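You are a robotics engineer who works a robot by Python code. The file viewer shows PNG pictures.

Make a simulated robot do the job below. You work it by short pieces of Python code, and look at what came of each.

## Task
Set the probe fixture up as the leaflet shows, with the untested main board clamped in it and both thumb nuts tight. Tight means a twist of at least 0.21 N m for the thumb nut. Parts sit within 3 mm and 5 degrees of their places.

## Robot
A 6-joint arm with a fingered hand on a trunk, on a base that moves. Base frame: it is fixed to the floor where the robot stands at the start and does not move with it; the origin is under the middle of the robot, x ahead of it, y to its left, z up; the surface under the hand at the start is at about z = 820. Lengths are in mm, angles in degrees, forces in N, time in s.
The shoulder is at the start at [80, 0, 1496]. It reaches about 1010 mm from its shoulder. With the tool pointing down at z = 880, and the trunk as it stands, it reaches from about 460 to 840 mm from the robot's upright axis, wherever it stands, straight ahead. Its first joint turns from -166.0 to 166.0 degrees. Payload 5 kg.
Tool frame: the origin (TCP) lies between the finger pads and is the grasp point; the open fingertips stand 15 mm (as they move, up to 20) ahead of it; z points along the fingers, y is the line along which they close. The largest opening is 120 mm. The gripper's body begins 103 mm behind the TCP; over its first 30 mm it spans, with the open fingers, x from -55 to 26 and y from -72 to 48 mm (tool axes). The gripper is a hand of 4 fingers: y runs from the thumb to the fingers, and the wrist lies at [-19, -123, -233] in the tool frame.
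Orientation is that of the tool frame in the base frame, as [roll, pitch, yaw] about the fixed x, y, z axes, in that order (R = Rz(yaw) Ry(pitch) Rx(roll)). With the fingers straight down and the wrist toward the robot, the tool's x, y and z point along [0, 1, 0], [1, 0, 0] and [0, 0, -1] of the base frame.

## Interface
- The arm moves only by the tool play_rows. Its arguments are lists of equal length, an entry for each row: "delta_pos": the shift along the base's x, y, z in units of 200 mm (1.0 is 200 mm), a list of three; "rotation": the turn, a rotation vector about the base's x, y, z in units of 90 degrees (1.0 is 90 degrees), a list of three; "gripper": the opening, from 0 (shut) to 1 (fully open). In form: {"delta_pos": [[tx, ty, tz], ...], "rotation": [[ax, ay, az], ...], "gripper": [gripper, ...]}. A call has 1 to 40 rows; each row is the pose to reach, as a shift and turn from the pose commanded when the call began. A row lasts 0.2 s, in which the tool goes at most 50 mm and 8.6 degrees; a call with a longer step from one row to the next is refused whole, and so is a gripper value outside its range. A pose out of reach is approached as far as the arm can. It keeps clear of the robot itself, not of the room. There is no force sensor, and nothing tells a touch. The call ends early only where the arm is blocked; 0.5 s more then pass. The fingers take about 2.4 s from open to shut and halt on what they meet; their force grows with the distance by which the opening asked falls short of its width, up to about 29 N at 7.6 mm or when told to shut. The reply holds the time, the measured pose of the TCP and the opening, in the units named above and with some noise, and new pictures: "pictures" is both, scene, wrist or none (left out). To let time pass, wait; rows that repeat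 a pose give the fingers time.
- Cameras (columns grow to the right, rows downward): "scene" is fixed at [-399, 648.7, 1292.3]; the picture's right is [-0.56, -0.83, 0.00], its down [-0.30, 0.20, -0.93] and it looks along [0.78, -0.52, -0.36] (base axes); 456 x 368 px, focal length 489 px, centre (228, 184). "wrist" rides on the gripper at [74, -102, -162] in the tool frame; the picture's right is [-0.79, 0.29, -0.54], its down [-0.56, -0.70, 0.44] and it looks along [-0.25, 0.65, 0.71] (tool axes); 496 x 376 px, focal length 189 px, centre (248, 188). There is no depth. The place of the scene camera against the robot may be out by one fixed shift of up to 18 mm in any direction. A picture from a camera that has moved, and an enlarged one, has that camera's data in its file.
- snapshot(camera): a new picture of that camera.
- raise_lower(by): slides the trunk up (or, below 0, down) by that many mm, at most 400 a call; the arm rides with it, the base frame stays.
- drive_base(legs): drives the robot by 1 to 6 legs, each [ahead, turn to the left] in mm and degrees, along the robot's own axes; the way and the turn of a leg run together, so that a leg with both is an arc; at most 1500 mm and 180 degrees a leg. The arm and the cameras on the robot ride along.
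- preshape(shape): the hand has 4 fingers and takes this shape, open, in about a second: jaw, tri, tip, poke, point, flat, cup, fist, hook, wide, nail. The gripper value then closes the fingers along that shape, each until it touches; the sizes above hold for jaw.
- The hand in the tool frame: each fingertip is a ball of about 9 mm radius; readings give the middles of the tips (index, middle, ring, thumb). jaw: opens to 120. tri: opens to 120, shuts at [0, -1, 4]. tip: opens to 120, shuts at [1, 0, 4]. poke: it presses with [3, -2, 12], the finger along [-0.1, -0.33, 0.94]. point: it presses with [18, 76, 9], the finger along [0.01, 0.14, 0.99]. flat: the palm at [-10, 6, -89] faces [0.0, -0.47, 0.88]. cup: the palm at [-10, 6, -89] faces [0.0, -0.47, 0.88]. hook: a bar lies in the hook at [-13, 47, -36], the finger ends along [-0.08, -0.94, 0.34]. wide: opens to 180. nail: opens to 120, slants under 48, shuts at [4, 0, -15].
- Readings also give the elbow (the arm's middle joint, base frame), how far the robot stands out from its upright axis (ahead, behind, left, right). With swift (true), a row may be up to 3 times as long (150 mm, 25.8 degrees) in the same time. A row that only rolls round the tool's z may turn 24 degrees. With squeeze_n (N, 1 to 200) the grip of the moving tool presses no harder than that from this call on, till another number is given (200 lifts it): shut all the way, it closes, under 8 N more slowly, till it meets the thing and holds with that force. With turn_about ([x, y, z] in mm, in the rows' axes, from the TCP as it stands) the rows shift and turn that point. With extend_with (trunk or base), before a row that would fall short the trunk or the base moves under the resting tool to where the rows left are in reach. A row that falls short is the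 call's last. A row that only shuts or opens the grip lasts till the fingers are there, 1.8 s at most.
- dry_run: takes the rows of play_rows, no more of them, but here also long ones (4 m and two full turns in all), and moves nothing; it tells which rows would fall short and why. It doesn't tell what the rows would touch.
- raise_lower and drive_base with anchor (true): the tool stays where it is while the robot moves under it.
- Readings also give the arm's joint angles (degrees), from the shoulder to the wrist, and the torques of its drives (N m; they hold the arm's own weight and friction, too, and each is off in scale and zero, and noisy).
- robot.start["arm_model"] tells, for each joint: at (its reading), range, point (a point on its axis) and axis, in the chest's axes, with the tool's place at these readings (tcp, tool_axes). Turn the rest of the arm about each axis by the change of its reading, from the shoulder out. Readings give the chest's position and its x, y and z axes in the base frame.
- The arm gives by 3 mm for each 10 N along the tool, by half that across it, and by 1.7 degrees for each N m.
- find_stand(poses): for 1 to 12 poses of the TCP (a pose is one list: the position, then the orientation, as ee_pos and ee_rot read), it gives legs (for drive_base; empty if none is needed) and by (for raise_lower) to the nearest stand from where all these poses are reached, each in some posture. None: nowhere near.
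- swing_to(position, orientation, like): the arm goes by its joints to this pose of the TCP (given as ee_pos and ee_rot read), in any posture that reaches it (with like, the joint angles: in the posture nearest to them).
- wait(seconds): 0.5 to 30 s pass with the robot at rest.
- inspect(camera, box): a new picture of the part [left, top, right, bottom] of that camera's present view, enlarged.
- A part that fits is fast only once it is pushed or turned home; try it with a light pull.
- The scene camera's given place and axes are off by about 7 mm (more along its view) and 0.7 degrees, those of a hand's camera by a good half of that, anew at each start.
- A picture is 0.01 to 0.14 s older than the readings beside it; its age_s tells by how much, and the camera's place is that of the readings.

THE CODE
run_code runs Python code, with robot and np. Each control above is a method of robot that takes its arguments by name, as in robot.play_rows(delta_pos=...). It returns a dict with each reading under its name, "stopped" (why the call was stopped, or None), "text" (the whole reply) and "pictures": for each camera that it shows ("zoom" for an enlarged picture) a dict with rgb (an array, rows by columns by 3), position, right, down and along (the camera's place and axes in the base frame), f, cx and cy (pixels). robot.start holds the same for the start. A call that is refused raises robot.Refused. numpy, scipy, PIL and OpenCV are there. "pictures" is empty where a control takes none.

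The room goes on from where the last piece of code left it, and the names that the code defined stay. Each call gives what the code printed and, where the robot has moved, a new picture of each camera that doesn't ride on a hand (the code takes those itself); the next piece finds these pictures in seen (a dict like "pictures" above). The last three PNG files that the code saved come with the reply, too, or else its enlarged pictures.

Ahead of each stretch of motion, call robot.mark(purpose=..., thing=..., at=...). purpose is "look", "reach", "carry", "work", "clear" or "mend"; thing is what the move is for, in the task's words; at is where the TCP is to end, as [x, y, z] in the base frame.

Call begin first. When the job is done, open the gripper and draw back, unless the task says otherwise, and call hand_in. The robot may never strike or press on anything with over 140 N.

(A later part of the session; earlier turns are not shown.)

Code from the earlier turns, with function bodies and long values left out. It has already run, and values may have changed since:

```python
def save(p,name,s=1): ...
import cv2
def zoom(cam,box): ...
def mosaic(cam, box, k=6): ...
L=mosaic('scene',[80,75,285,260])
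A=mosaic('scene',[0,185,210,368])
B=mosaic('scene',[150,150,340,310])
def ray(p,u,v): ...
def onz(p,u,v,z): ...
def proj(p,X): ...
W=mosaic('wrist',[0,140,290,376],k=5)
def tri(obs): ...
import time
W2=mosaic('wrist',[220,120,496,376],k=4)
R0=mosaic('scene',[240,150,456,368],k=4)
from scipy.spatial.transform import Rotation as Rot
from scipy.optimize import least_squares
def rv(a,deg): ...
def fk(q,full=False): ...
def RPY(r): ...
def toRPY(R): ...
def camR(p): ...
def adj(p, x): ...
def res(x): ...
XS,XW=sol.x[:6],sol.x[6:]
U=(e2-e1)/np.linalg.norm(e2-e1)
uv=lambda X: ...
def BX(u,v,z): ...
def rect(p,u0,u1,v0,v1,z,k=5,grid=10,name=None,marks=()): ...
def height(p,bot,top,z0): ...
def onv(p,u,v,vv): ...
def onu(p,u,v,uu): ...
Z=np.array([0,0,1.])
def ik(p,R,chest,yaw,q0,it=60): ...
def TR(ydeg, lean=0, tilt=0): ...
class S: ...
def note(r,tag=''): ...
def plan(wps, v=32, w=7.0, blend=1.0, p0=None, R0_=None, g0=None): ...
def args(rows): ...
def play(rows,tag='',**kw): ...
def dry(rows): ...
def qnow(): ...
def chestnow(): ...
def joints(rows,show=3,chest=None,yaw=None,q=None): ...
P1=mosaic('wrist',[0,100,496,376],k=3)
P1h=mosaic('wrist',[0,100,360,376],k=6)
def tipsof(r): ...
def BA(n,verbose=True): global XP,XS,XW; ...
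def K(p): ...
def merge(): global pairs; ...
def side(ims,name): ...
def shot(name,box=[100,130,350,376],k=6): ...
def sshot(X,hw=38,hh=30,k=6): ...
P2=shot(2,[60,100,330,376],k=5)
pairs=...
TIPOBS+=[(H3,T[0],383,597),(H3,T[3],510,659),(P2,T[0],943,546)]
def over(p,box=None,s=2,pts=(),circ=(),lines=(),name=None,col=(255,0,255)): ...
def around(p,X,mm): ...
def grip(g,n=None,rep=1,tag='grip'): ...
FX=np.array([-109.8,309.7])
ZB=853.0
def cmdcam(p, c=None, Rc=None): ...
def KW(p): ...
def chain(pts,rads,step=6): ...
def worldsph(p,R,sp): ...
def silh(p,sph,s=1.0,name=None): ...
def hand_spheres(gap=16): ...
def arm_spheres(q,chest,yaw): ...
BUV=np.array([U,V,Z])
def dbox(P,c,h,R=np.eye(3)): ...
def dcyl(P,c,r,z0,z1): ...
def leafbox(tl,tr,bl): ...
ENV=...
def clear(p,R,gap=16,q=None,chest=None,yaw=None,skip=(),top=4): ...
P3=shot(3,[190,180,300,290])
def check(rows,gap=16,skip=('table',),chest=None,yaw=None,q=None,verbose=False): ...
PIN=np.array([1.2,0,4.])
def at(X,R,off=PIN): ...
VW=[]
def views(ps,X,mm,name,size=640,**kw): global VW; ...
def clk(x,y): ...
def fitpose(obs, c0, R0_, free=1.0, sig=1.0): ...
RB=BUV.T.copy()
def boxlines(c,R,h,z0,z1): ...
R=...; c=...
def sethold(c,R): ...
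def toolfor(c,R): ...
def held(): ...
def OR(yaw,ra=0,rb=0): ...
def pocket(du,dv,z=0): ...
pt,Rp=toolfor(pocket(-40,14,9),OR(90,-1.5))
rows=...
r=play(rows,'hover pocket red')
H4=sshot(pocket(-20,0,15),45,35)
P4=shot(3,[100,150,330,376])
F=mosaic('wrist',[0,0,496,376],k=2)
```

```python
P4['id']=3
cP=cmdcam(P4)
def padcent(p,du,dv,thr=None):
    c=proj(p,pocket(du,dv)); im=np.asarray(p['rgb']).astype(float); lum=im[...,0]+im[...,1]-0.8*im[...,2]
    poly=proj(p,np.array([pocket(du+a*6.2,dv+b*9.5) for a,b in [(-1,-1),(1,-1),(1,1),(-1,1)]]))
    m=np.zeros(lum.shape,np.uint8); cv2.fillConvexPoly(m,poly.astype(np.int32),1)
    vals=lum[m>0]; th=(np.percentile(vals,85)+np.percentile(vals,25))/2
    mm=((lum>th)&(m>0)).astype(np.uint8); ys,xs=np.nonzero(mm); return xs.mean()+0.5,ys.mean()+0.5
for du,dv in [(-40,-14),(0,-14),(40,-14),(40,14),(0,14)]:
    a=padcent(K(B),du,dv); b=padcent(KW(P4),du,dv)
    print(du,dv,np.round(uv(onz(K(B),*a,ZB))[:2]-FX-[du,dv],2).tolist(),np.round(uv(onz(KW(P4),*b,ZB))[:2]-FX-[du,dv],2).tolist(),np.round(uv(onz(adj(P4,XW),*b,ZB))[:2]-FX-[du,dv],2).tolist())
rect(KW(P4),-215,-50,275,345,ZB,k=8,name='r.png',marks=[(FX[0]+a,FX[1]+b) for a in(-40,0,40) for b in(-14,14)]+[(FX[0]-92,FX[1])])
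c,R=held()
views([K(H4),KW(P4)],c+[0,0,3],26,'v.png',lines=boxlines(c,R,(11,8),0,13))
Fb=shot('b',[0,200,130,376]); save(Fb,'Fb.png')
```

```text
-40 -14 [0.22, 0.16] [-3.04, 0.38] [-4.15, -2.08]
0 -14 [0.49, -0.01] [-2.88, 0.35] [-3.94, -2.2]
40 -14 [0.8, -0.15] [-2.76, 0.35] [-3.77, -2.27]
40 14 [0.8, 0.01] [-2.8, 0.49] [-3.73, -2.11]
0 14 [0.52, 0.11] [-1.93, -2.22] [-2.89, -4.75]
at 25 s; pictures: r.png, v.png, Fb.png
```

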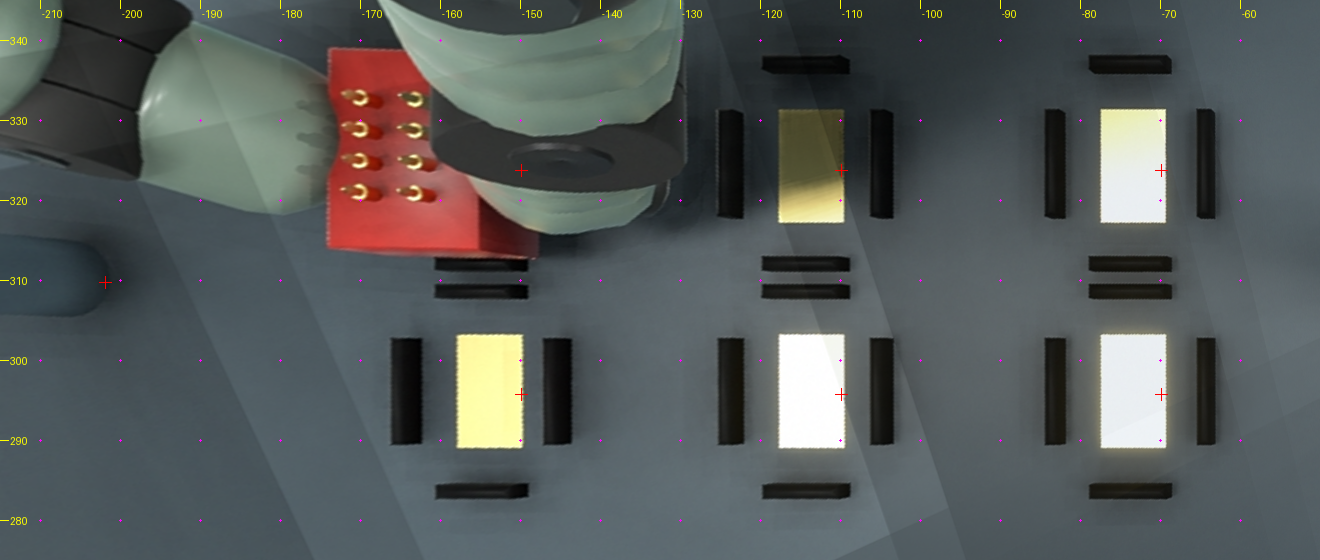

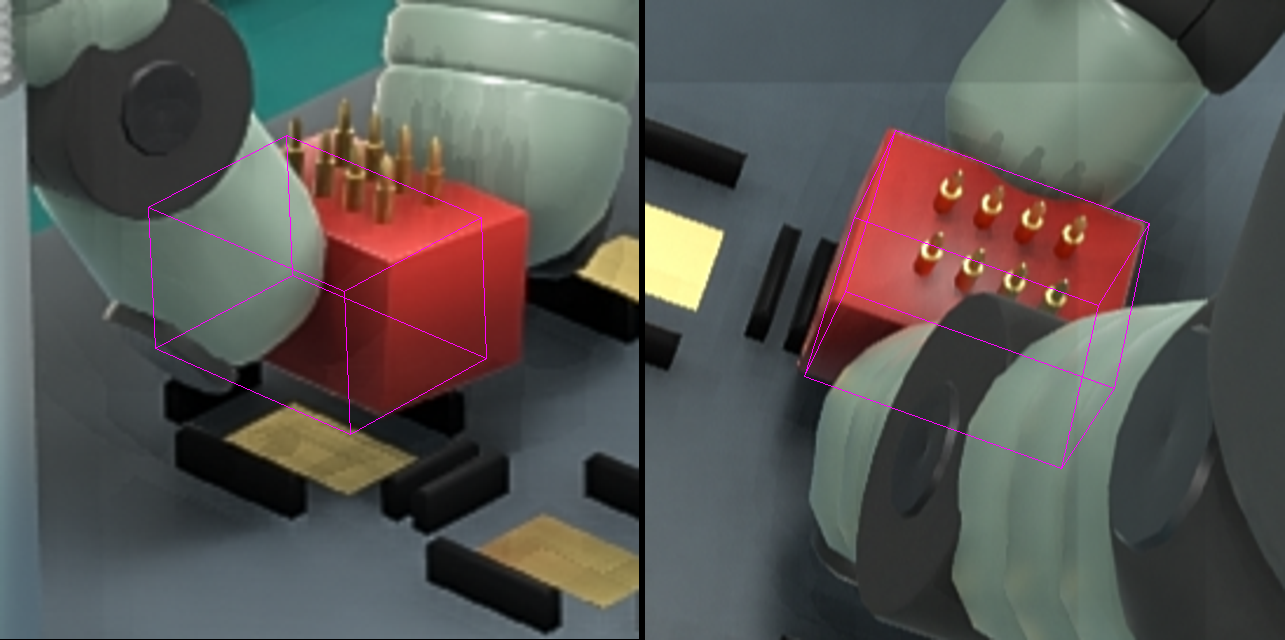

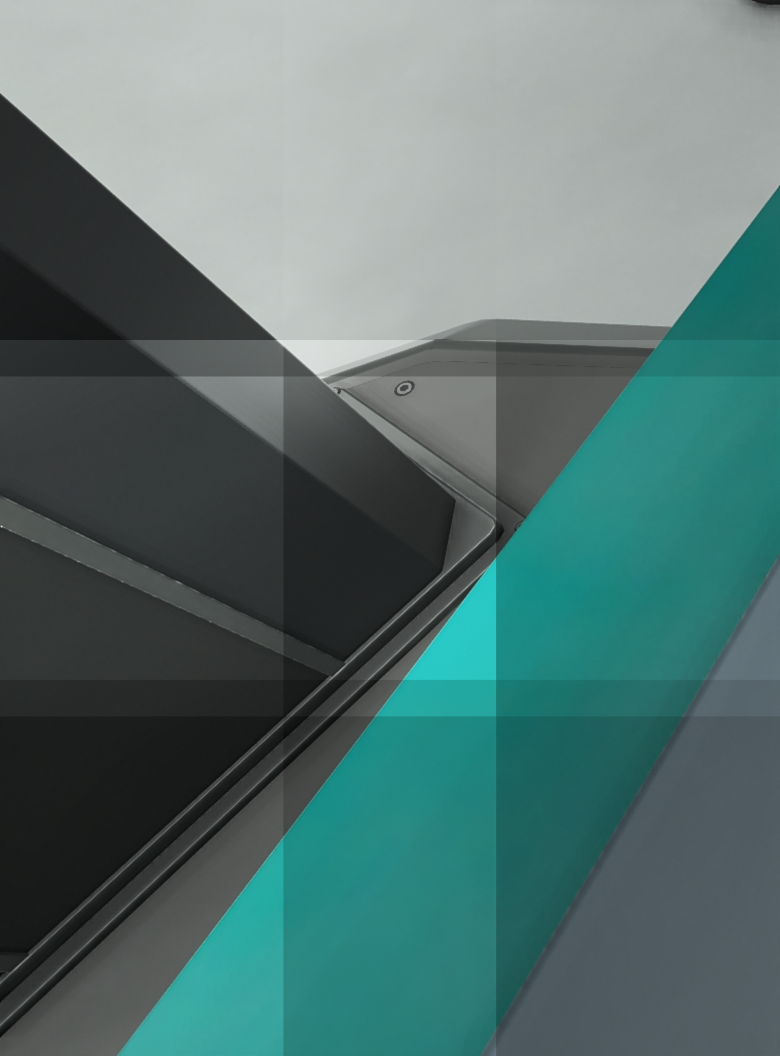

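```python
for p in (P1,P2,P4):
    q=cmdcam(p); p.update({k:q[k] for k in('right','down','along','position')})
P1h.update({k:P1[k] for k in('right','down','along','position')}); P1h['st']=P1['st']
q=cmdcam(W,np.array([591.4,72.9,1158.7]),RPY([180,0,90])); W.update({k:q[k] for k in('right','down','along','position')}); W2.update({k:q[k] for k in('right','down','along','position')})
Kp=adj(KW(P4),np.zeros(6)); Kp['position']=Kp['position']+U*3.6
for du,dv in [(-40,-14),(0,-14),(40,-14),(40,14)]:
    a=padcent(K(B),du,dv); b=padcent(Kp,du,dv); pairs.append([(B,*a),(P4,*b)])
pairs=[ob for ob in pairs if ob[0][1:] not in [(360,571),(448,526),(518,690)]]
for du,dv in [(-40,14),(0,14)]:
    a=padcent(K(B),du,dv); b=padcent(K(P1h),du,dv); pairs.append([(B,*a),(P1h,*b)])
pairs+=[[(B,379,745),(P4,603,146)],[(B,264,411),(P4,932,25)],[(A,1170,742),(P4,621,97)]]
# held block: same points in both cameras
views([K(H4),KW(P4)],c+[0,0,3],26,'v.png')
for a,b in [((387,264),(890,128)),((527,211),(836,300)),((521,360),(798,368))]:
    x,y=clk(*a),clk(*b); pairs.append([(H4,)+x[1:],(P4,)+y[1:]])
T=np.array(S.last['fingertips'])@S.R.T+S.p
import inspect as _i
def BA(n,verbose=True):
    global XS,XW,XP
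    def cam(p,x):
        if p['id']=='s': return adj(p,x[:6])
        return adj(adj(p,x[12+6*p['id']:18+6*p['id']]),x[6:12])
    def res(x):
        out=[]; cache={}
        def cc(p):
            if id(p) not in cache: cache[id(p)]=cam(p,x)
            return cache[id(p)]
        for ob in pairs:
            o=[(cc(p),u,v) for p,u,v in ob]; X,_=tri(o)
            for p,u,v in o: out+=list((proj(p,X)-[u,v])/1.0)
        for p,X,u,v in TIPOBS: out+=list((proj(cc(p),X)-[u,v])/3.5)
        out+=list(x[:3]/0.45)+list(x[3:6]/10)+list(x[6:9]/0.3)+list(x[9:12]/2.5)
        for i in range(n): out+=list(x[12+6*i:15+6*i]/0.13)+list(x[15+6*i:18+6*i]/0.5)
        return np.array(out)
    sol=least_squares(res,np.r_[XS,XW,np.zeros(6*n)],loss='soft_l1'); XS,XW,XP=sol.x[:6],sol.x[6:12],sol.x[12:].reshape(n,6)
    sd=np.sqrt(np.diag(np.linalg.inv(sol.jac.T@sol.jac)))
    print('XS',np.round(XS,2).tolist(),'XW',np.round(XW,2).tolist(),'cost',sol.cost); print(np.round(sd[:12],2).tolist()); print(np.round(XP,2).tolist())
    print('tips',[(proj(cam(p,sol.x),X)-[u,v]) for p,X,u,v in TIPOBS])
    if verbose:
        for ob in pairs:
            X,e=tri([(cam(p,sol.x),u,v) for p,u,v in ob]); print(np.round(ob[0][1:]),np.round(uv(X),2).tolist(),e)
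BA(4)
```

```text
XS [-0.54, -0.29, 0.38, 13.25, 4.12, -8.39] XW [0.16, -0.05, -0.1, 2.95, 1.46, -5.9] cost 25.423896439410033
[0.11, 0.16, 0.13, 2.53, 2.2, 1.99, 0.2, 0.12, 0.13, 0.71, 0.95, 1.34]
[[0.03, -0.03, 0.08, 0.03, 0.23, -0.0], [0.01, 0.02, -0.13, -0.09, 0.16, 0.28], [-0.03, 0.0, -0.07, 0.1, -0.23, -0.09], [0.01, -0.0, 0.07, 0.04, -0.1, -0.28]]
tips [array([1.4, 2.4]), array([-0.3,  0.6]), array([ 1.7, -0.2]), array([-2.6, -3. ]), array([2.4, 1.3]), array([ 4.2, -1.6]), array([1.4, 2.5]), array([-0.6, -6.4]), array([-0.6, -1.9])]
[564 117] [-163.63, 688.25, 835.08] [0.5, 0.5]
[690  58] [-96.14, 698.42, 835.49] [0.6, 0.6]
[1182  703] [197.97, 428.02, 824.25] [0.5, 0.5]
[920  33] [201.43, 576.99, 1085.74] [0.2, 0.2]
[911 693] [56.05, 453.43, 865.67] [0.4, 0.1, 0.4]
[1088  623] [160.84, 450.91, 864.59] [0.7, 0.3, 0.6]
[297 237] [-128.96, 569.0, 1059.8] [0.1, 0.1]
[646 164] [31.1, 564.86, 1059.72] [0.1, 0.1]
[480 198] [-48.89, 567.14, 1059.97] [0.0, 0.0]
[947 679] [76.39, 452.95, 864.91] [0.2, 0.1, 0.3]
[1053  635] [140.1, 451.49, 865.08] [0.3, 0.2, 0.4]
[200 803] [370.1, 534.91, 830.23] [0.0, 0.0]
[347 477] [-364.55, 497.2, 839.31] [0.1, 0.1]
[142 424] [-390.11, 574.27, 839.36] [0.1, 0.1, 0.1]
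[100 376] [-384.4, 613.49, 839.63] [0.1, 0.0, 0.1]
[372 351] [-317.88, 563.07, 839.53] [0.0, 0.0]
[325 307] [-311.8, 602.52, 839.52] [0.3, 0.3]
[583 391] [-289.17, 486.21, 841.06] [0.1, 0.1]
[534 349] [-283.87, 521.48, 841.27] [0.2, 0.2]
[396 232] [-267.6, 632.36, 841.54] [0.2, 0.2]
[356 199] [-262.74, 667.94, 841.53] [0.1, 0.1]
[760 571] [-310.27, 367.82, 835.23] [0.1, 0.1]
[526 721] [-413.59, 321.87, 860.78] [0.1, 0.1, 0.1]
[960 500] [-273.88, 321.16, 860.76] [0.1, 0.1, 0.1]
[1010  512] [-230.23, 353.24, 823.56] [0.4, 0.4, 0.2]
[ 92 611] [-222.18, 367.8, 853.11] [0.0, 0.0]
[562 380] [-3.04, 367.42, 853.93] [0.1, 0.1]
[258 216] [-290.51, 686.75, 838.77] [0.2, 0.2]
[303 200] [-273.7, 686.08, 839.41] [0.2, 0.2]
[474 671] [-391.71, 385.6, 835.18] [0.1, 0.1, 0.1]
[618 122] [-379.24, 699.87, 839.11] [0.0, 0.0]
[730 866] [-413.84, 237.93, 860.66] [0.0, 0.0]
[557  51] [-461.71, 743.89, 821.96] [0.0, 0.0]
[358 450] [-370.64, 388.28, 835.61] [0.3, 0.3]
[798 585] [-343.22, 303.25, 873.75] [0.3, 0.3]
[761 732] [-388.98, 257.45, 874.8] [0.0, 0.0]
[427. 601.] [-151.28, 294.77, 853.89] [0.0, 0.0]
[515. 554.] [-111.03, 294.79, 853.73] [0.0, 0.0]
[597. 510.] [-70.79, 294.81, 853.6] [0.0, 0.0]
[531. 484.] [-70.78, 322.95, 853.64] [0.0, 0.0]
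[361. 571.] [-151.93, 322.08, 854.56] [0.1, 0.1]
[449. 526.] [-111.85, 322.03, 854.44] [0.1, 0.1]
[379 745] [-220.23, 249.06, 853.91] [0.0, 0.0]
[264 411] [-203.18, 308.61, 931.7] [0.2, 0.2]
[1170  742] [-275.02, 237.9, 820.01] [0.0, 0.0]
[211. 212.] [-155.2, 311.02, 876.45] [0.1, 0.1]
[248. 198.] [-139.19, 310.97, 875.09] [0.1, 0.1]
[246. 238.] [-140.41, 310.76, 862.08] [0.1, 0.1]
at 25 s; pictures: v.png
```

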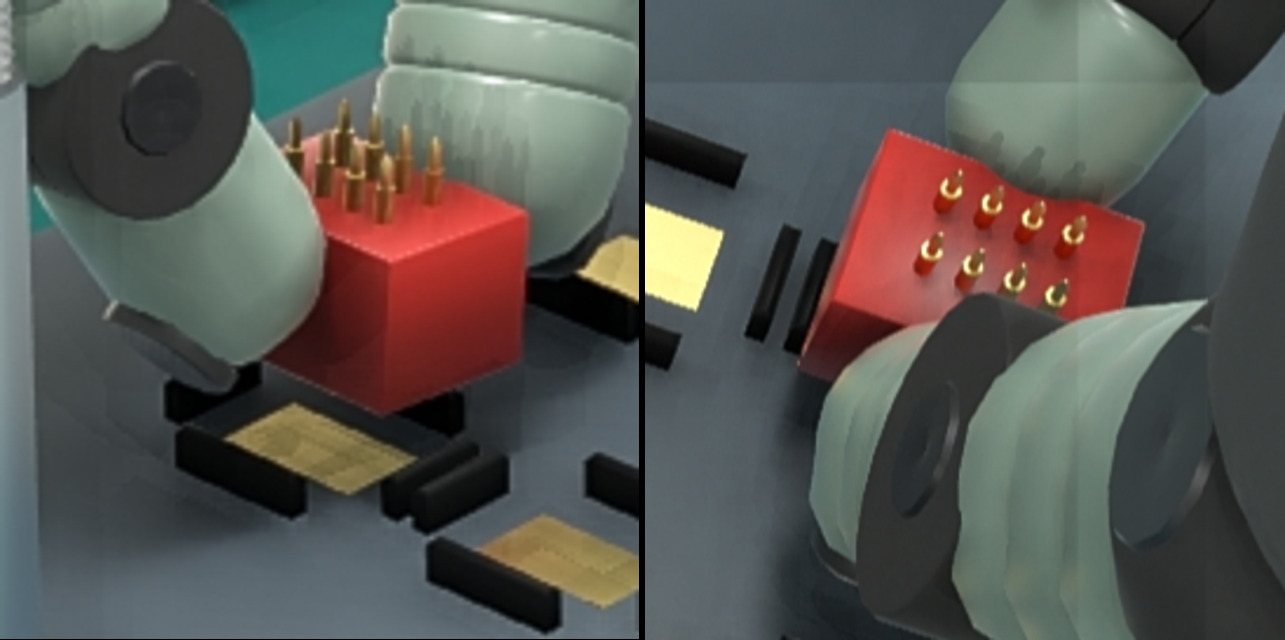

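```python
def find(u,v):
    for i,ob in enumerate(pairs):
        if abs(ob[0][1]-u)<1.6 and abs(ob[0][2]-v)<1.6: return i
    raise KeyError((u,v))
LEVEL=[[find(*c) for c in g] for g in [[(427,601),(515,554),(597,510),(531,484),(361,571),(449,526)],[(347,477),(142,424),(100,376),(372,351),(325,307)],[(583,391),(534,349),(396,232),(356,199)],[(526,721),(960,500),(730,866)],[(557,51),(1170,742)],[(92,611),(562,380),(379,745)],[(297,237),(646,164),(480,198)]]]
DIST=[(find(427,601),find(597,510),80),(find(597,510),find(531,484),28),(find(583,391),find(356,199),184),(find(526,721),find(960,500),140),(find(526,721),find(730,866),84)]
def BA(n,verbose=True):
    global XS,XW,XP,PTS
    def cam(p,x):
        if p['id']=='s': return adj(p,x[:6])
        return adj(adj(p,x[12+6*p['id']:18+6*p['id']]),x[6:12])
    def res(x):
        global PTS
        out=[]; cache={}; PTS=[]
        def cc(p):
            if id(p) not in cache: cache[id(p)]=cam(p,x)
            return cache[id(p)]
        for ob in pairs:
            o=[(cc(p),u,v) for p,u,v in ob]; X,_=tri(o); PTS.append(X)
            for p,u,v in o: out+=list((proj(p,X)-[u,v])/1.0)
        for g in LEVEL: zz=np.array([PTS[i][2] for i in g]); out+=list((zz-zz.mean())/0.2)
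        for i,j,d in DIST: out.append((np.linalg.norm(PTS[i]-PTS[j])-d)/0.2)
        for p,X,u,v in TIPOBS: out+=list((proj(cc(p),X)-[u,v])/3.5)
        out+=list(x[:3]/0.45)+list(x[3:6]/10)+list(x[6:9]/0.3)+list(x[9:12]/2.5)
        for i in range(n): out+=list(x[12+6*i:15+6*i]/0.13)+list(x[15+6*i:18+6*i]/0.5)
        return np.array(out)
    sol=least_squares(res,np.r_[XS,XW,np.zeros(6*n)],loss='soft_l1'); XS,XW,XP=sol.x[:6],sol.x[6:12],sol.x[12:].reshape(n,6); res(sol.x)
    print('XS',np.round(XS,2).tolist(),'XW',np.round(XW,2).tolist(),'cost',sol.cost); print(np.round(XP,2).tolist())
    print('tips',[(proj(cam(p,sol.x),X)-[u,v]) for p,X,u,v in TIPOBS])
    if verbose:
        for ob,X in zip(pairs,PTS): print(np.round(ob[0][1:]),np.round(uv(X),2).tolist())
BA(4)
```

```text
XS [-0.61, -0.22, 0.32, 12.01, 3.01, -8.32] XW [0.05, -0.07, -0.09, 3.32, 0.87, -4.86] cost 34.17876263442337
[[0.05, -0.0, 0.06, 0.07, 0.15, 0.03], [0.04, 0.03, -0.13, 0.05, 0.19, 0.19], [-0.04, -0.01, -0.13, 0.12, -0.26, -0.2], [-0.03, -0.03, 0.23, -0.17, -0.06, -0.12]]
tips [array([1.6, 1.4]), array([ 0. , -0.4]), array([ 2. , -1.2]), array([-2. , -3.6]), array([2.9, 1.1]), array([ 5. , -1.6]), array([1.7, 2.5]), array([-0.1, -6.1]), array([-1.8, -1. ])]
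[564 117] [-162.95, 689.04, 834.12]
[690  58] [-95.4, 699.17, 834.52]
[1182  703] [198.74, 428.3, 823.8]
[920  33] [202.21, 577.76, 1085.27]
[911 693] [56.73, 453.92, 865.22]
[1088  623] [161.58, 451.32, 864.16]
[297 237] [-128.41, 569.97, 1059.25]
[646 164] [31.77, 565.72, 1059.21]
[480 198] [-48.28, 568.05, 1059.44]
[947 679] [77.08, 453.42, 864.47]
[1053  635] [140.83, 451.92, 864.65]
[200 803] [371.1, 535.16, 829.62]
[347 477] [-364.06, 498.14, 838.55]
[142 424] [-389.62, 575.37, 838.37]
[100 376] [-383.87, 614.68, 838.54]
[372 351] [-317.28, 564.08, 838.64]
[325 307] [-311.16, 603.61, 838.54]
[583 391] [-288.61, 487.08, 840.33]
[534 349] [-283.27, 522.4, 840.47]
[396 232] [-266.87, 633.49, 840.5]
[356 199] [-261.96, 669.15, 840.41]
[760 571] [-309.83, 368.57, 834.72]
[526 721] [-413.29, 322.68, 860.35]
[960 500] [-273.44, 321.89, 860.39]
[1010  512] [-229.72, 353.91, 823.11]
[ 92 611] [-221.68, 368.49, 852.65]
[562 380] [-2.35, 367.95, 853.52]
[258 216] [-289.76, 688.01, 837.61]
[303 200] [-272.92, 687.34, 838.24]
[474 671] [-391.34, 386.42, 834.61]
[618 122] [-378.67, 701.66, 837.51]
[730 866] [-413.59, 238.67, 860.39]
[557  51] [-461.35, 746.05, 820.04]
[358 450] [-370.25, 389.11, 834.97]
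[798 585] [-342.85, 304.06, 873.36]
[761 732] [-388.71, 258.23, 874.51]
[427. 601.] [-151.44, 294.69, 854.1]
[515. 554.] [-111.36, 294.59, 854.05]
[597. 510.] [-71.29, 294.49, 854.03]
[531. 484.] [-71.26, 322.54, 854.02]
[361. 571.] [-151.4, 322.68, 854.19]
[449. 526.] [-111.29, 322.6, 854.09]
[379 745] [-220.17, 249.32, 853.98]
[264 411] [-203.06, 308.84, 931.62]
[1170  742] [-274.86, 238.23, 819.96]
[211. 212.] [-155.33, 310.95, 876.6]
[248. 198.] [-139.38, 310.85, 875.29]
[246. 238.] [-140.6, 310.62, 862.28]
at 25 s; pictures: none, as the robot has not moved
```

```python
FX=np.array([-111.35,308.6]); ZB=854.1
ENV['postL']=lambda P:dcyl(P,(FX[0]-92,FX[1]),4.6,850,932); ENV['postR']=lambda P:dcyl(P,(FX[0]+92,FX[1]),4.6,850,932)
ENV['base']=lambda P:dbox(P,np.array([FX[0],FX[1],837]),np.array([110,60,17]))
ENV['leaf']=leafbox((-217,589,1085),(202.5,578,1085),(-220.5,441,821))
c,R=held(); Vs=VW
VW=[(K(H4),)+Vs[0][1:],(K(P4),)+Vs[1][1:]]
c,R=fitpose([((-11,8,13),(387,264)),((-11,-8,13),(527,211)),((-11,-8,0),(521,360)),((-11,8,0),(383,414)),((-11,8,13),(890,128)),((11,8,13),(1144,224)),((-11,-8,13),(836,300)),((-11,-8,0),(798,368))],c,OR(90),free=0.2)
print(uv(c)-uv(pocket(-40,14)),S.R.T@(c-S.p)); sethold(c,R)
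pt,Rp=toolfor(pocket(-40,14,5),OR(90,0.5))
print(uv(pt-S.p),np.degrees(uv(Rot.from_matrix(Rp@S.R.T).as_rotvec())),clear(pt-[0,0,5],Rp,24))
r=play(plan([(pt,Rp,None,4)],w=3),'align red'); print(r['fingertips'])
def reg(p,pads,z=None):
    # shift the wrist camera so that the given pads lie at their places
    q=KW(p)
    for it in range(3):
        d=np.mean([pocket(du,dv)-onz(q,*padcent(q,du,dv),ZB) for du,dv in pads],0); q['position']=q['position']+d
    print('reg shift',np.round(uv(q['position']-KW(p)['position']),2).tolist()); return q
H4b=sshot(pocket(-40,14,10)); P6=shot('w',[160,180,300,330]); q=reg(P6,[(-40,-14),(0,-14),(40,-14),(40,14)])
c,R=held()
views([K(H4b),q],c+[0,0,3],24,'v.png',lines=boxlines(c,R,(11,8),0,13))
```

```text
fit c [-148.5, 321.64, 862.73] rot(u,v,z) [-1.2  5.1 -0.3] shift2 [ 0.  -0.  -0.1] res 1.1
[ 2.8 -1.   8.6] [-1.1 -0.7 16.6]
[-4.2  0.6 -3.5] [ 1.2 -4.6  0.3] [('base', 2.2), ('postL', 12.3), ('table', 36.2), ('postR', 70.2)]
t=26.5 stop=None uvz=[-151.5  325.4  876. ] meas-cmd=[ 0.2 -0.6  0.6] rot=[0.3 0.1 0.1] w=13.1 q=[ -21.    -8.   105.3   41.  -101.1  -67.2] chest=[   1.    -0.1 1496.8]
[[2.0, 15.1, 5.0], [-11.1, -4.6, -63.7], [-33.4, -6.6, -73.0], [0.3, -16.4, 4.6]]
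reg shift [0.66, -0.37, 0.0]
at 27 s; pictures: scene, v.png
```

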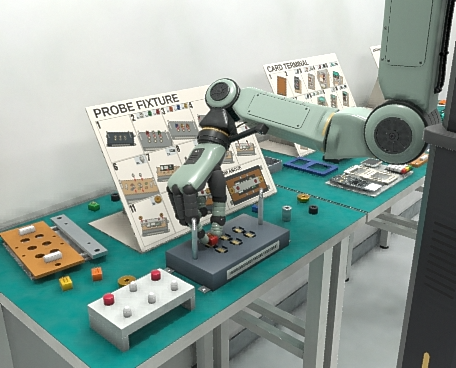

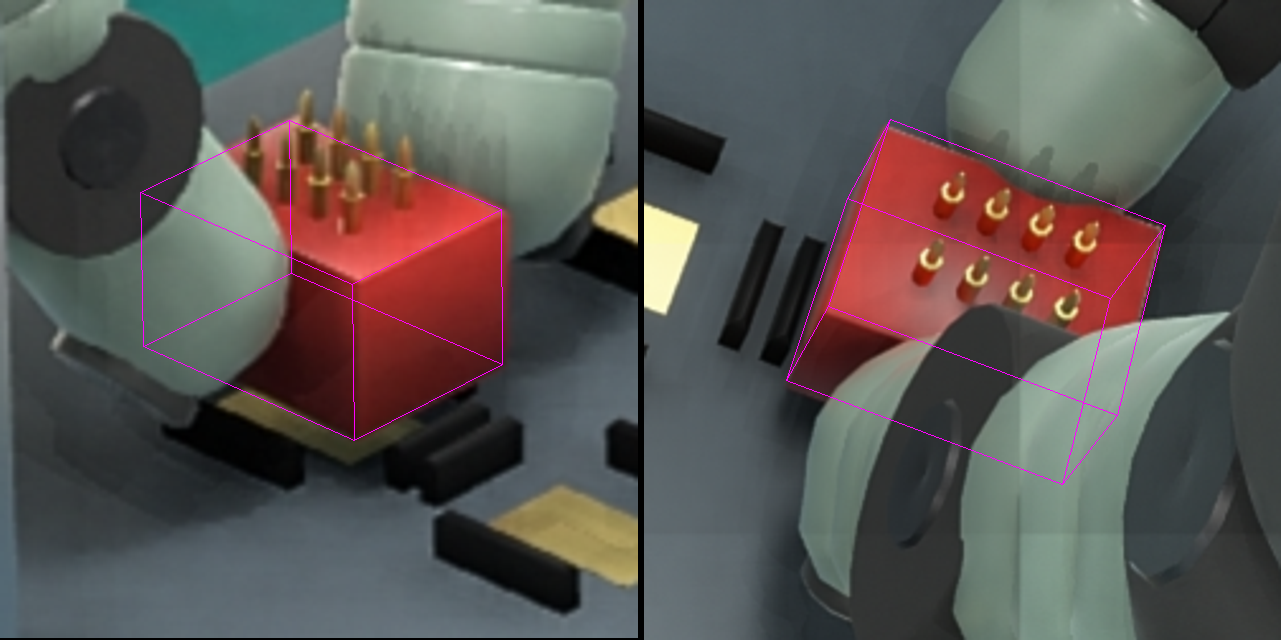

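```python
r=play(plan([(S.p-U*0.7-Z*0.5,None,None,2),(S.p-U*0.7-Z*4.8,None,None,1.6)],blend=0.7),'seat red'); print(r['fingertips'])
H4b=sshot(pocket(-40,14,10)); P6=shot('w',[160,180,300,330]); q=reg(P6,[(-40,-14),(0,-14),(40,-14),(40,14)])
views([K(H4b),q],pocket(-40,14,5),24,'v.png',lines=boxlines(pocket(-40,14),OR(90),(11,8),0,13))
```

```text
t=27.8 stop=None uvz=[-152.6  325.4  871.1] meas-cmd=[-0.3 -0.6  0.5] rot=[ 0.  -0.3  0. ] w=13.1 q=[ -21.4   -8.1  104.8   40.5 -100.2  -67.4] chest=[   1.1   -0.1 1496.8]
[[2.0, 15.1, 5.0], [-11.1, -4.6, -63.7], [-33.4, -6.6, -73.0], [0.3, -16.4, 4.6]]
reg shift [0.37, 0.13, 0.0]
at 28 s; pictures: scene, v.png
```

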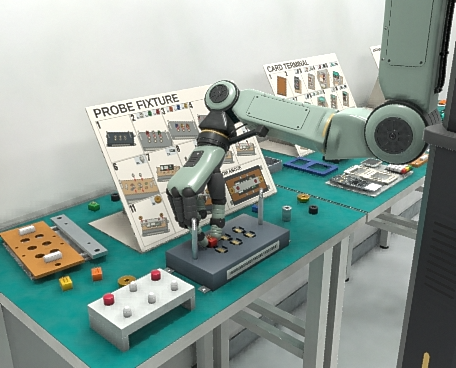

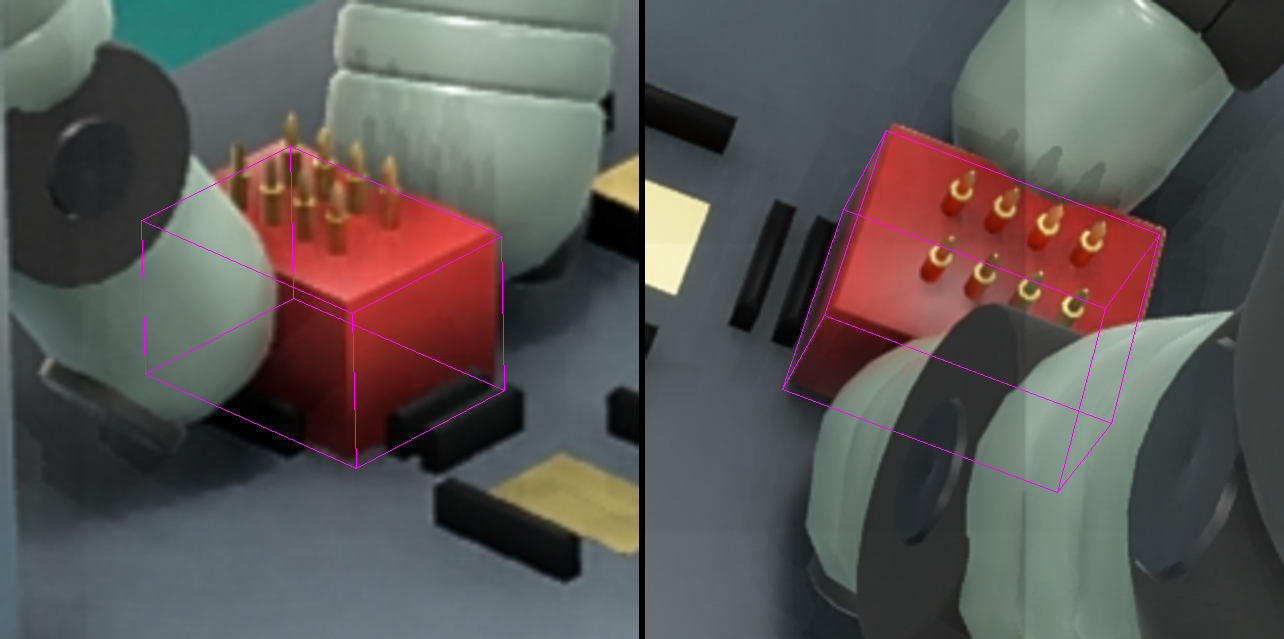

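```python
robot.mark(purpose='clear',thing='red probe block',at=(S.p+[0,0,90]).tolist())
r=play([(S.p-Z*0.5,S.R,0.0)],'down')
r=grip(0.17)
H4b=sshot(pocket(-40,14,10)); P6=shot('w',[160,180,300,330]); q=reg(P6,[(-40,-14),(0,-14),(40,-14),(40,14)])
views([K(H4b),q],pocket(-40,14,5),30,'v.png',lines=boxlines(pocket(-40,14),OR(90),(11,8),0,13))
```

```text
t=28.1 stop=None uvz=[-152.6  325.4  871.2] meas-cmd=[-0.3 -0.6  1.1] rot=[ 0.  -0.3  0. ] w=13.1 q=[ -21.4   -8.1  104.8   40.5 -100.2  -67.4] chest=[   1.    -0.1 1496.8]
t=29.3 stop=None uvz=[-152.6  325.5  871.1] meas-cmd=[-0.3 -0.5  1. ] rot=[ 0.  -0.3  0. ] w=18.9 q=[ -21.4   -8.1  104.8   40.5 -100.2  -67.4] chest=[   1.1   -0.  1496.8]
[[2.4, 17.8, 5.2], [-11.1, -4.6, -63.7], [-33.4, -6.6, -73.0], [-0.3, -20.8, 4.0]]
reg shift [0.25, 0.23, 0.0]
at 29 s; pictures: scene, v.png
```

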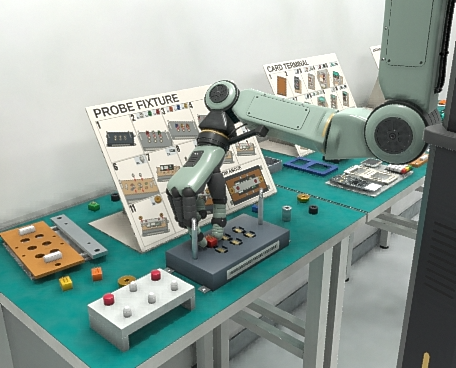

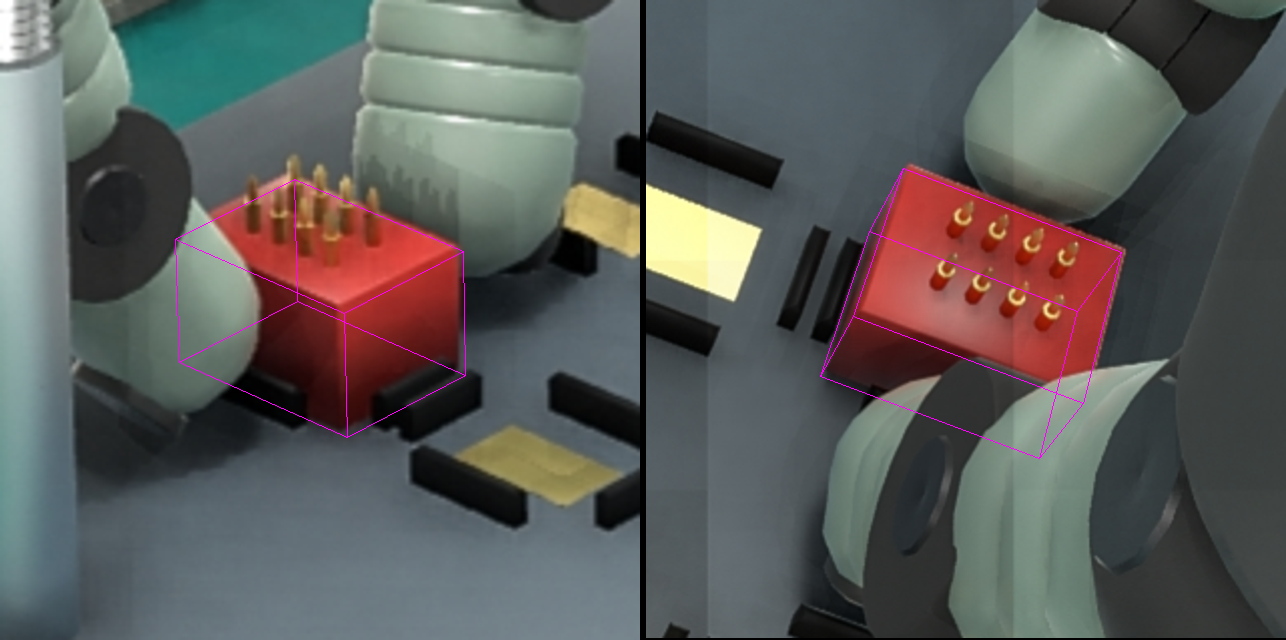

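```python
rect(K(W),10,230,650,760,834,k=6,name='r3.png')
print('wall',[uv(onz(K(p),*c,0)) for p,c in [(P1,(48,126)),(P1,(293,270)),(P2,(18,142)),(P2,(514,513)),(R0,(0,808)),(R0,(450,455))]])
print('edge',[uv(onz(K(p),*c,820.3)) for p,c in [(A,(0,280)),(A,(690,40)),(W,(0,45)),(W,(1183,443))]])
print('leaf tl',uv(onz(K(L),35,195,1085.3)),'bl',uv(onz(K(L),372,1072,820.5)))
for z in (150,200,250,300): print(z,[onz(KW(Fb),*c,z) for c in [(490,320),(668,328),(325,380),(497,530),(455,503),(440,572)]])
c,y=chestnow()
ENV['wall']=lambda P:754-P[:,1]
for lean in (-15,-20,-25,-30,-35,-40):
  for yd in (82,90):
    R=TR(yd,lean,0); p=at(BX(194,716,832.5),R); q,e=ik(p,R,c,y,[20,50,40,30,-70,-90])
    print(lean,yd,q,round(e,1),clear(p,R,32,q,c,y))
```

```text
wall [array([-1149.7,   746.8,     0. ]), array([-732.2,  747. ,    0. ]), array([-1150.1,   746. ,     0. ]), array([-554.5,  746.1,    0. ]), array([427.2, 746.2,   0. ]), array([1304.6,  746.9,    0. ])]
edge [array([-360.6,  744.1,  820.3]), array([-64.1, 745.8, 820.3]), array([-315. ,  743.3,  820.3]), array([237. , 741.8, 820.3])]
leaf tl [-214.4  591.5 1085.3] bl [-219.7  441.8  820.5]
150 [array([-224.4,  213.4,  150. ]), array([-135.6,  265.5,  150. ]), array([-261.9,  142.4,  150. ]), array([-110.5,  132.7,  150. ]), array([-141.9,  131.6,  150. ]), array([-115.1,  103.9,  150. ])]
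200 [array([-196.3,  207.1,  200. ]), array([-112.5,  256.3,  200. ]), array([-231.7,  140.1,  200. ]), array([-88.7, 130.9, 200. ]), array([-118.3,  129.8,  200. ]), array([-93.1, 103.7, 200. ])]
250 [array([-168.2,  200.8,  250. ]), array([-89.3, 247.1, 250. ]), array([-201.5,  137.7,  250. ]), array([-66.9, 129.1, 250. ]), array([-94.8, 128.1, 250. ]), array([-71.1, 103.5, 250. ])]
300 [array([-140. ,  194.5,  300. ]), array([-66.1, 237.9, 300. ]), array([-171.3,  135.3,  300. ]), array([-45.2, 127.3, 300. ]), array([-71.3, 126.3, 300. ]), array([-49. , 103.2, 300. ])]
-15 82 [  12.5   45.2   24.4   39.8  -73.5 -126. ] 25.9 [('wall', 0.6), ('table', 2.3), ('leaf', 29.7), ('brace', 65.1)]
-15 90 [  12.4   46.8   22.6   37.8  -78.2 -131.9] 41.3 [('table', 2.3), ('wall', 4.0), ('leaf', 35.1), ('brace', 66.7)]
-20 82 [  13.1   53.9    3.3   46.8  -62.3 -140.3] 14.5 [('table', 2.3), ('wall', 5.5), ('leaf', 39.5), ('brace', 55.4)]
-20 90 [  13.2   56.1    0.1   43.9  -66.3 -145.7] 29.2 [('table', 2.3), ('wall', 8.9), ('leaf', 47.8), ('brace', 56.0)]
-25 82 [  13.7   53.3    1.8   51.9  -59.2 -147.7] 1.8 [('table', 2.3), ('wall', 10.5), ('leaf', 37.9), ('brace', 45.7)]
-25 90 [  14.    50.6    9.7   47.   -67.7 -147.8] 21.6 [('table', 2.3), ('wall', 14.0), ('leaf', 41.0), ('brace', 46.3)]
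-30 82 [  14.4   39.8   28.5   50.4  -66.  -141.4] 0.0 [('table', 2.2), ('wall', 15.6), ('leaf', 33.3), ('brace', 37.2)]
-30 90 [  14.9   45.4   18.4   49.8  -68.8 -150.1] 11.0 [('table', 2.2), ('wall', 19.1), ('brace', 37.8), ('leaf', 41.7)]
-35 82 [  15.    35.3   35.4   53.   -65.5 -144.2] 0.0 [('table', 2.2), ('wall', 20.8), ('brace', 30.7), ('leaf', 35.3)]
-35 90 [  15.7   46.9   12.4   55.5  -65.2 -159.4] 4.3 [('table', 2.2), ('wall', 24.4), ('brace', 30.6), ('leaf', 48.1)]
-40 82 [  15.6   32.1   39.2   56.4  -64.1 -148.6] 0.0 [('table', 2.2), ('brace', 25.5), ('wall', 25.9), ('leaf', 37.8)]
-40 90 [  16.6   41.3   21.7   58.2  -66.5 -161.3] 0.0 [('table', 2.2), ('brace', 24.6), ('wall', 28.5), ('leaf', 51.0)]
at 29 s; pictures: r3.png
```

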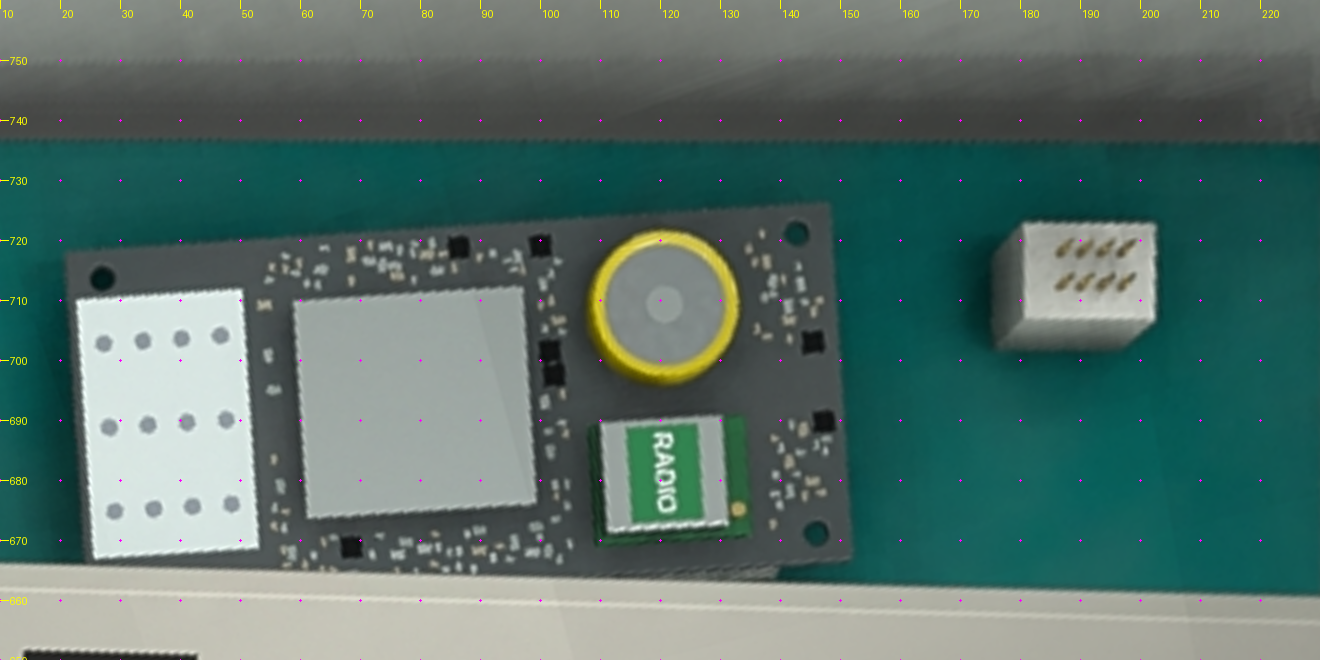

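```python
def ikall(p,R,chest,yaw):
    # analytic-ish: solve wrist point first
    sols=[]
    for seed in ([0,35,45,40,-70,-90],[0,35,45,-40,-70,90],[0,35,45,0,-40,0]):
        w=rv(Z,-yaw)@(p+R@np.array([-19,-123,-233.])-chest); s=list(seed); s[0]=-np.degrees(np.arctan2(w[1],w[0]-80))
        q,e=ik(p,R,chest,yaw,s,40); q[3]=(q[3]+180)%360-180; q[5]=(q[5]+180)%360-180
        if e<0.1 and q[2]>12:
            if q[4]>0: q[3]=(q[3]+360)%360-180; q[4]*=-1; q[5]=(q[5]+360)%360-180
            return q
    return None
WR=np.array([-19.4,-123.2,-232.9])
def search(X,yds,leans,tilts,gap,base=(0,0,0),q4=24,top=6,extra=None):
    out=[]
    for yd in yds:
      for ln in leans:
        for tl in tilts:
            R=TR(yd,ln,tl); p=at(X,R); w=p+R@WR
            sh=np.array([base[0],base[1],0])+rv(Z,base[2])@np.array([80,0,0.]); r=np.linalg.norm((w-sh)[:2])
            Lr=np.sqrt(408.8**2+341.9**2+2*408.8*341.9*np.cos(np.radians(q4-11.9)))
            if r>=Lr: continue
            cz=min(1560,w[2]+np.sqrt(Lr**2-r**2)); ch=np.array([base[0],base[1],cz])
            h=clear(p,R,gap,skip=('table',),top=1)[0][1]
            if h<2: continue
            q=ikall(p,R,ch,base[2])
            if q is None or abs(q[4])>112 or abs(q[3])>160 or abs(q[5])>168: continue
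            cl=clear(p,R,gap,q,ch,base[2],skip=('table',),top=3); out.append((cl[0][1],yd,ln,tl,round(cz),q,cl))
    out.sort(key=lambda t:-t[0])
    for o in out[:top]: print(o[1:5],o[5],o[6])
    return out
t0=time.time()
print('green'); o=search(BX(-162,689,832.5),[-83,-90,-76,97,104,90],range(-20,36,5),[0],28)
print('black'); o=search(BX(-95,699,832.5),list(range(-140,-39,15))+list(range(40,141,15)),range(-20,36,5),[0,5],34)
print('sleeve'); o=search(BX(-25,681,842),list(range(-140,-39,15))+list(range(40,141,15)),range(-20,36,5),[0,10],32)
print(time.time()-t0)
```

```text
green
(-90, 15, 0, 1484) [-44.   43.9  24.4 -39.4 -80.  136.1] [('leaf', 5.4), ('brace', 10.3), ('wall', 20.4)]
(-83, 15, 0, 1509) [-43.7  41.6  24.4 -41.4 -73.9 132.5] [('leaf', 2.2), ('brace', 9.9), ('wall', 33.9)]
(-76, 15, 0, 1531) [-43.3  39.4  24.3 -43.3 -67.8 128.8] [('leaf', 0.2), ('brace', 8.4), ('wall', 47.6)]
(-90, 10, 0, 1465) [-43.1  46.3  24.4 -36.6 -84.3 130.6] [('leaf', -0.9), ('wall', 3.9), ('brace', 20.1)]
(-83, 10, 0, 1490) [-43.   43.9  24.4 -38.5 -78.4 126.8] [('leaf', -2.3), ('wall', 17.5), ('brace', 20.2)]
(-76, 10, 0, 1513) [-42.8  41.8  24.4 -40.3 -72.5 122.9] [('leaf', -4.3), ('brace', 19.8), ('wall', 31.6)]
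black
(85, -5, 5, 1508) [-15.3  44.1  24.1  35.2 -64.1 -99.8] [('leaf', -4.8), ('wall', 3.1), ('brace', 61.3)]
(100, -10, 5, 1499) [ -15.    44.7   24.1   35.8  -69.  -115.2] [('leaf', -5.7), ('wall', 17.0), ('brace', 52.5)]
(115, -15, 5, 1485) [ -14.4   45.8   24.2   36.4  -75.  -130.3] [('leaf', -8.1), ('wall', 11.7), ('brace', 35.4)]
(85, -10, 5, 1536) [ -15.5   41.3   24.1   37.1  -57.6 -104.7] [('leaf', -10.3), ('wall', 11.6), ('brace', 60.4)]
(-80, 10, 5, 1544) [-34.7  39.8  24.3 -36.9 -65.9 119.5] [('leaf', -11.3), ('wall', 12.3), ('brace', 20.4)]
(130, -20, 5, 1460) [ -13.6   47.5   24.3   36.6  -82.5 -144.7] [('leaf', -11.5), ('wall', -0.4), ('brace', 23.1)]
sleeve
(100, -5, 10, 1518) [ -10.9   44.7   24.1   28.7  -72.9 -114. ] [('leaf', 12.3), ('wall', 20.2), ('brace', 40.2)]
(85, 0, 10, 1515) [-10.7  44.9  24.1  28.7 -70.7 -98.5] [('leaf', 11.6), ('wall', 12.0), ('brace', 51.1)]
(115, -10, 10, 1517) [ -10.5   44.7   24.2   29.1  -76.1 -129.9] [('leaf', 11.2), ('wall', 20.2), ('brace', 32.0)]
(130, -15, 10, 1507) [  -9.8   45.3   24.3   29.5  -80.9 -145.6] [('leaf', 8.1), ('wall', 16.1), ('brace', 47.5)]
(85, -5, 10, 1547) [ -10.7   42.    24.1   30.2  -63.7 -102.7] [('leaf', 7.3), ('wall', 20.0), ('brace', 51.7)]
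(100, -10, 10, 1547) [ -10.4   41.9   24.1   31.3  -66.7 -119. ] [('leaf', 6.7), ('wall', 36.3), ('brace', 36.3)]
2.6081383228302
at 29 s; pictures: none, as the robot has not moved
```

```python
ENV['red']=lambda P:dbox(P,np.array([FX[0]-40,FX[1]+14,864]),np.array([8,11,10]))
ENV['board']=lambda P:dbox(P,np.array([86,692,830]),np.array([65,30,9]),rv(Z,3.6))
ENV['tray']=lambda P:dbox(P,np.array([310,620,835]),np.array([60,110,16]))
Rw=TR(85,-33,0); Xw=BX(191.7,715,832.5)
r=play(plan([(S.p+[0,0,15],None,None,8),(S.p+BX(20,0,100),None,None,30),(BX(-40,330,1030),TR(86,0,0),0.28,30)]),'up')
Fb2=shot('b2',[0,200,200,376]); save(Fb2,'Fb2.png')
rows=plan([(BX(170,440,1020),TR(85,-20,0),None),(BX(285,590,980),Rw,None),(BX(262,700,925),Rw,None),(at(Xw+[0,0,55],Rw),Rw,None,22)])
check(rows,gap=34,verbose=True)
```

```text
t=31.2 stop=None uvz=[-122.9  326.3  971.8] meas-cmd=[-82.9  -3.7 -58.2] rot=[-1.6 13.5  0. ] w=21.0 q=[ -16.3   -7.   121.4   44.  -115.2  -59.9] chest=[   0.9   -0.3 1496.8]
time_s: 31.2
ee_pos: [286.6, 198.6, 971.8]
ee_rot: [179.2, -13.6, -169.8]
gripper_width: 21.0
shape: tip
fingertips: [[0.8, 19.8, 5.6], [-12.4, -4.1, -55.6], [-33.0, -8.6, -65.6], [-0.3, -20.8, 4.0]]
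joint angles: [-16.3, -7.0, 0.0, 121.4, 44.0, -115.2, -59.9]
joint torques: [-0.89, 7.44, -0.41, 8.67, 0.87, 0.31, -0.08]
elbow: [69.0, -4.7, 1086.2]
out of reach, approached as far as the arm can: row 7 (row 7: joint 5 at its end (1 is at the shoulder); short by 5.0 mm and 0.0 degrees)
joints allow a turn about the tool's z of: [30.0, 0.0]
trunk travel left (down, up): [-775.0, 65.0]
robot x, y, heading: [3.3, -3.2, 0.3]
stands out: [443.0, 296.0, 338.0, 338.0]
chest position: [0.9, -0.3, 1496.8]
chest axes: [[1.0, 0.0, 0.0001], [0.0, 1.0, 0.0001], [-0.0001, -0.0001, 1.0]]
0 [ -38.2  330.9 1029.9] [  -0.    -8.7  135.8   45.9 -124.3  -72.3] [('postR', 85.3), ('postL', 156.7), ('base', 161.4)]
1 [ -24.2  338.3 1029.2] [   2.6   -8.   135.1   46.1 -124.8  -75.1] [('postR', 88.6), ('base', 161.0), ('leaf', 166.4)]
2 [   2.3  352.2 1028. ] [   7.3   -6.4  133.4   46.5 -125.4  -80.1] [('postR', 89.9), ('leaf', 155.5), ('base', 159.8)]
3 [  30.6  367.  1026.6] [  11.9   -4.5  131.2   46.9 -125.7  -85.2] [('postR', 98.7), ('leaf', 143.8), ('base', 158.7)]
4 [  58.9  381.8 1025.3] [  16.1   -2.5  128.7   47.4 -125.6  -90. ] [('postR', 115.2), ('leaf', 132.2), ('brace', 160.6)]
5 [  87.2  396.6 1023.9] [  19.8   -0.3  125.8   47.8 -125.1  -94.6] [('leaf', 118.5), ('postR', 136.7), ('brace', 145.1)]
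6 [ 115.4  411.4 1022.6] [  23.1    2.   122.6   48.3 -124.3  -99. ] [('leaf', 104.0), ('brace', 129.2), ('postR', 159.1)]
7 [ 143.6  426.4 1021.2] [  26.1    4.4  119.1   48.8 -123.2 -103.2] [('leaf', 89.4), ('brace', 113.2), ('postR', 183.9)]
8 [ 169.5  443.8 1018.5] [  28.2    6.9  114.9   49.  -121.4 -107.1] [('leaf', 72.1), ('brace', 94.0), ('tray', 173.4)]
9 [ 190.3  466.6 1012.9] [  28.9    9.5  110.    48.8 -118.6 -110.6] [('leaf', 48.7), ('brace', 67.7), ('tray', 156.2)]
10 [ 209.4  491.4 1006.3] [  29.2   12.3  104.6   48.6 -115.4 -114.1] [('leaf', 23.3), ('brace', 44.5), ('tray', 142.7)]
11 [228.4 516.2 999.7] [  29.4   15.1   98.9   48.5 -112.1 -117.5] [('leaf', -0.8), ('brace', 46.2), ('tray', 134.8)]
12 [247.4 541.  993.1] [  29.6   18.1   92.8   48.5 -108.7 -121.2] [('leaf', -3.5), ('brace', 60.1), ('tray', 128.3)]
13 [266.2 565.8 986.4] [  29.8   21.2   86.2   48.8 -105.1 -124.9] [('leaf', 6.3), ('brace', 77.9), ('tray', 121.2)]
14 [279.3 591.4 978. ] [  29.3   24.3   79.4   48.8 -101.3 -128.3] [('leaf', 16.4), ('brace', 90.9), ('tray', 112.7)]
15 [278.8 618.8 965.6] [  27.4   27.    72.8   48.4  -97.1 -130.3] [('leaf', 16.1), ('brace', 90.3), ('tray', 100.3)]
16 [273.1 646.8 951.6] [  25.2   29.9   65.7   48.   -92.5 -132. ] [('leaf', 28.6), ('brace', 84.6), ('tray', 86.3)]
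17 [267.1 674.6 937.6] [  23.    33.3   57.4   47.9  -87.7 -134.1] [('leaf', 50.3), ('wall', 60.3), ('tray', 72.5)]
18 [257.4 696.  924.9] [  21.1   36.1   50.3   48.1  -83.4 -136.1] [('wall', 38.9), ('tray', 60.4), ('leaf', 65.0)]
19 [240.3 704.1 914.7] [  19.3   35.9   48.9   48.2  -81.  -136. ] [('wall', 30.7), ('tray', 50.3), ('brace', 55.0)]
20 [220.8 708.1 905.4] [  17.6   34.7   49.4   48.2  -79.3 -135.4] [('wall', 26.8), ('tray', 41.0), ('brace', 50.4)]
21 [202.5 711.7 896.7] [  15.9   33.8   49.7   48.3  -77.5 -134.8] [('wall', 23.2), ('tray', 35.3), ('brace', 48.0)]
22 [192.8 713.6 892.1] [  15.    33.3   49.7   48.4  -76.5 -134.5] [('wall', 21.3), ('tray', 36.2), ('board', 43.0)]
23 [191.6 713.8 891.5] [  14.8   33.3   49.7   48.4  -76.4 -134.5] [('wall', 21.0), ('tray', 36.5), ('board', 42.0)]
clear [('leaf', (-3.5, 12)), ('wall', (21.0, 23)), ('tray', (35.3, 21)), ('board', (42.0, 23)), ('brace', (44.5, 10))]
q range [  -0.    -8.7   48.9   45.9 -125.7 -136.1] [ 29.8  36.1 135.8  49.  -76.4 -72.3] max step [4.7 3.5 8.3 0.5 4.8 5.1] n 24
would fall short: row 2, 3, 4, 5, 6, 7, 8, 9, 10 (row 2: joint 5 at its end (1 is at the shoulder); short by 9.0 mm and 1.0 degrees; another posture of the arm reaches the last pose; with extend_with the robot looks for a place from which the rows are in reach)
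at 31 s; pictures: scene, Fb2.png
```

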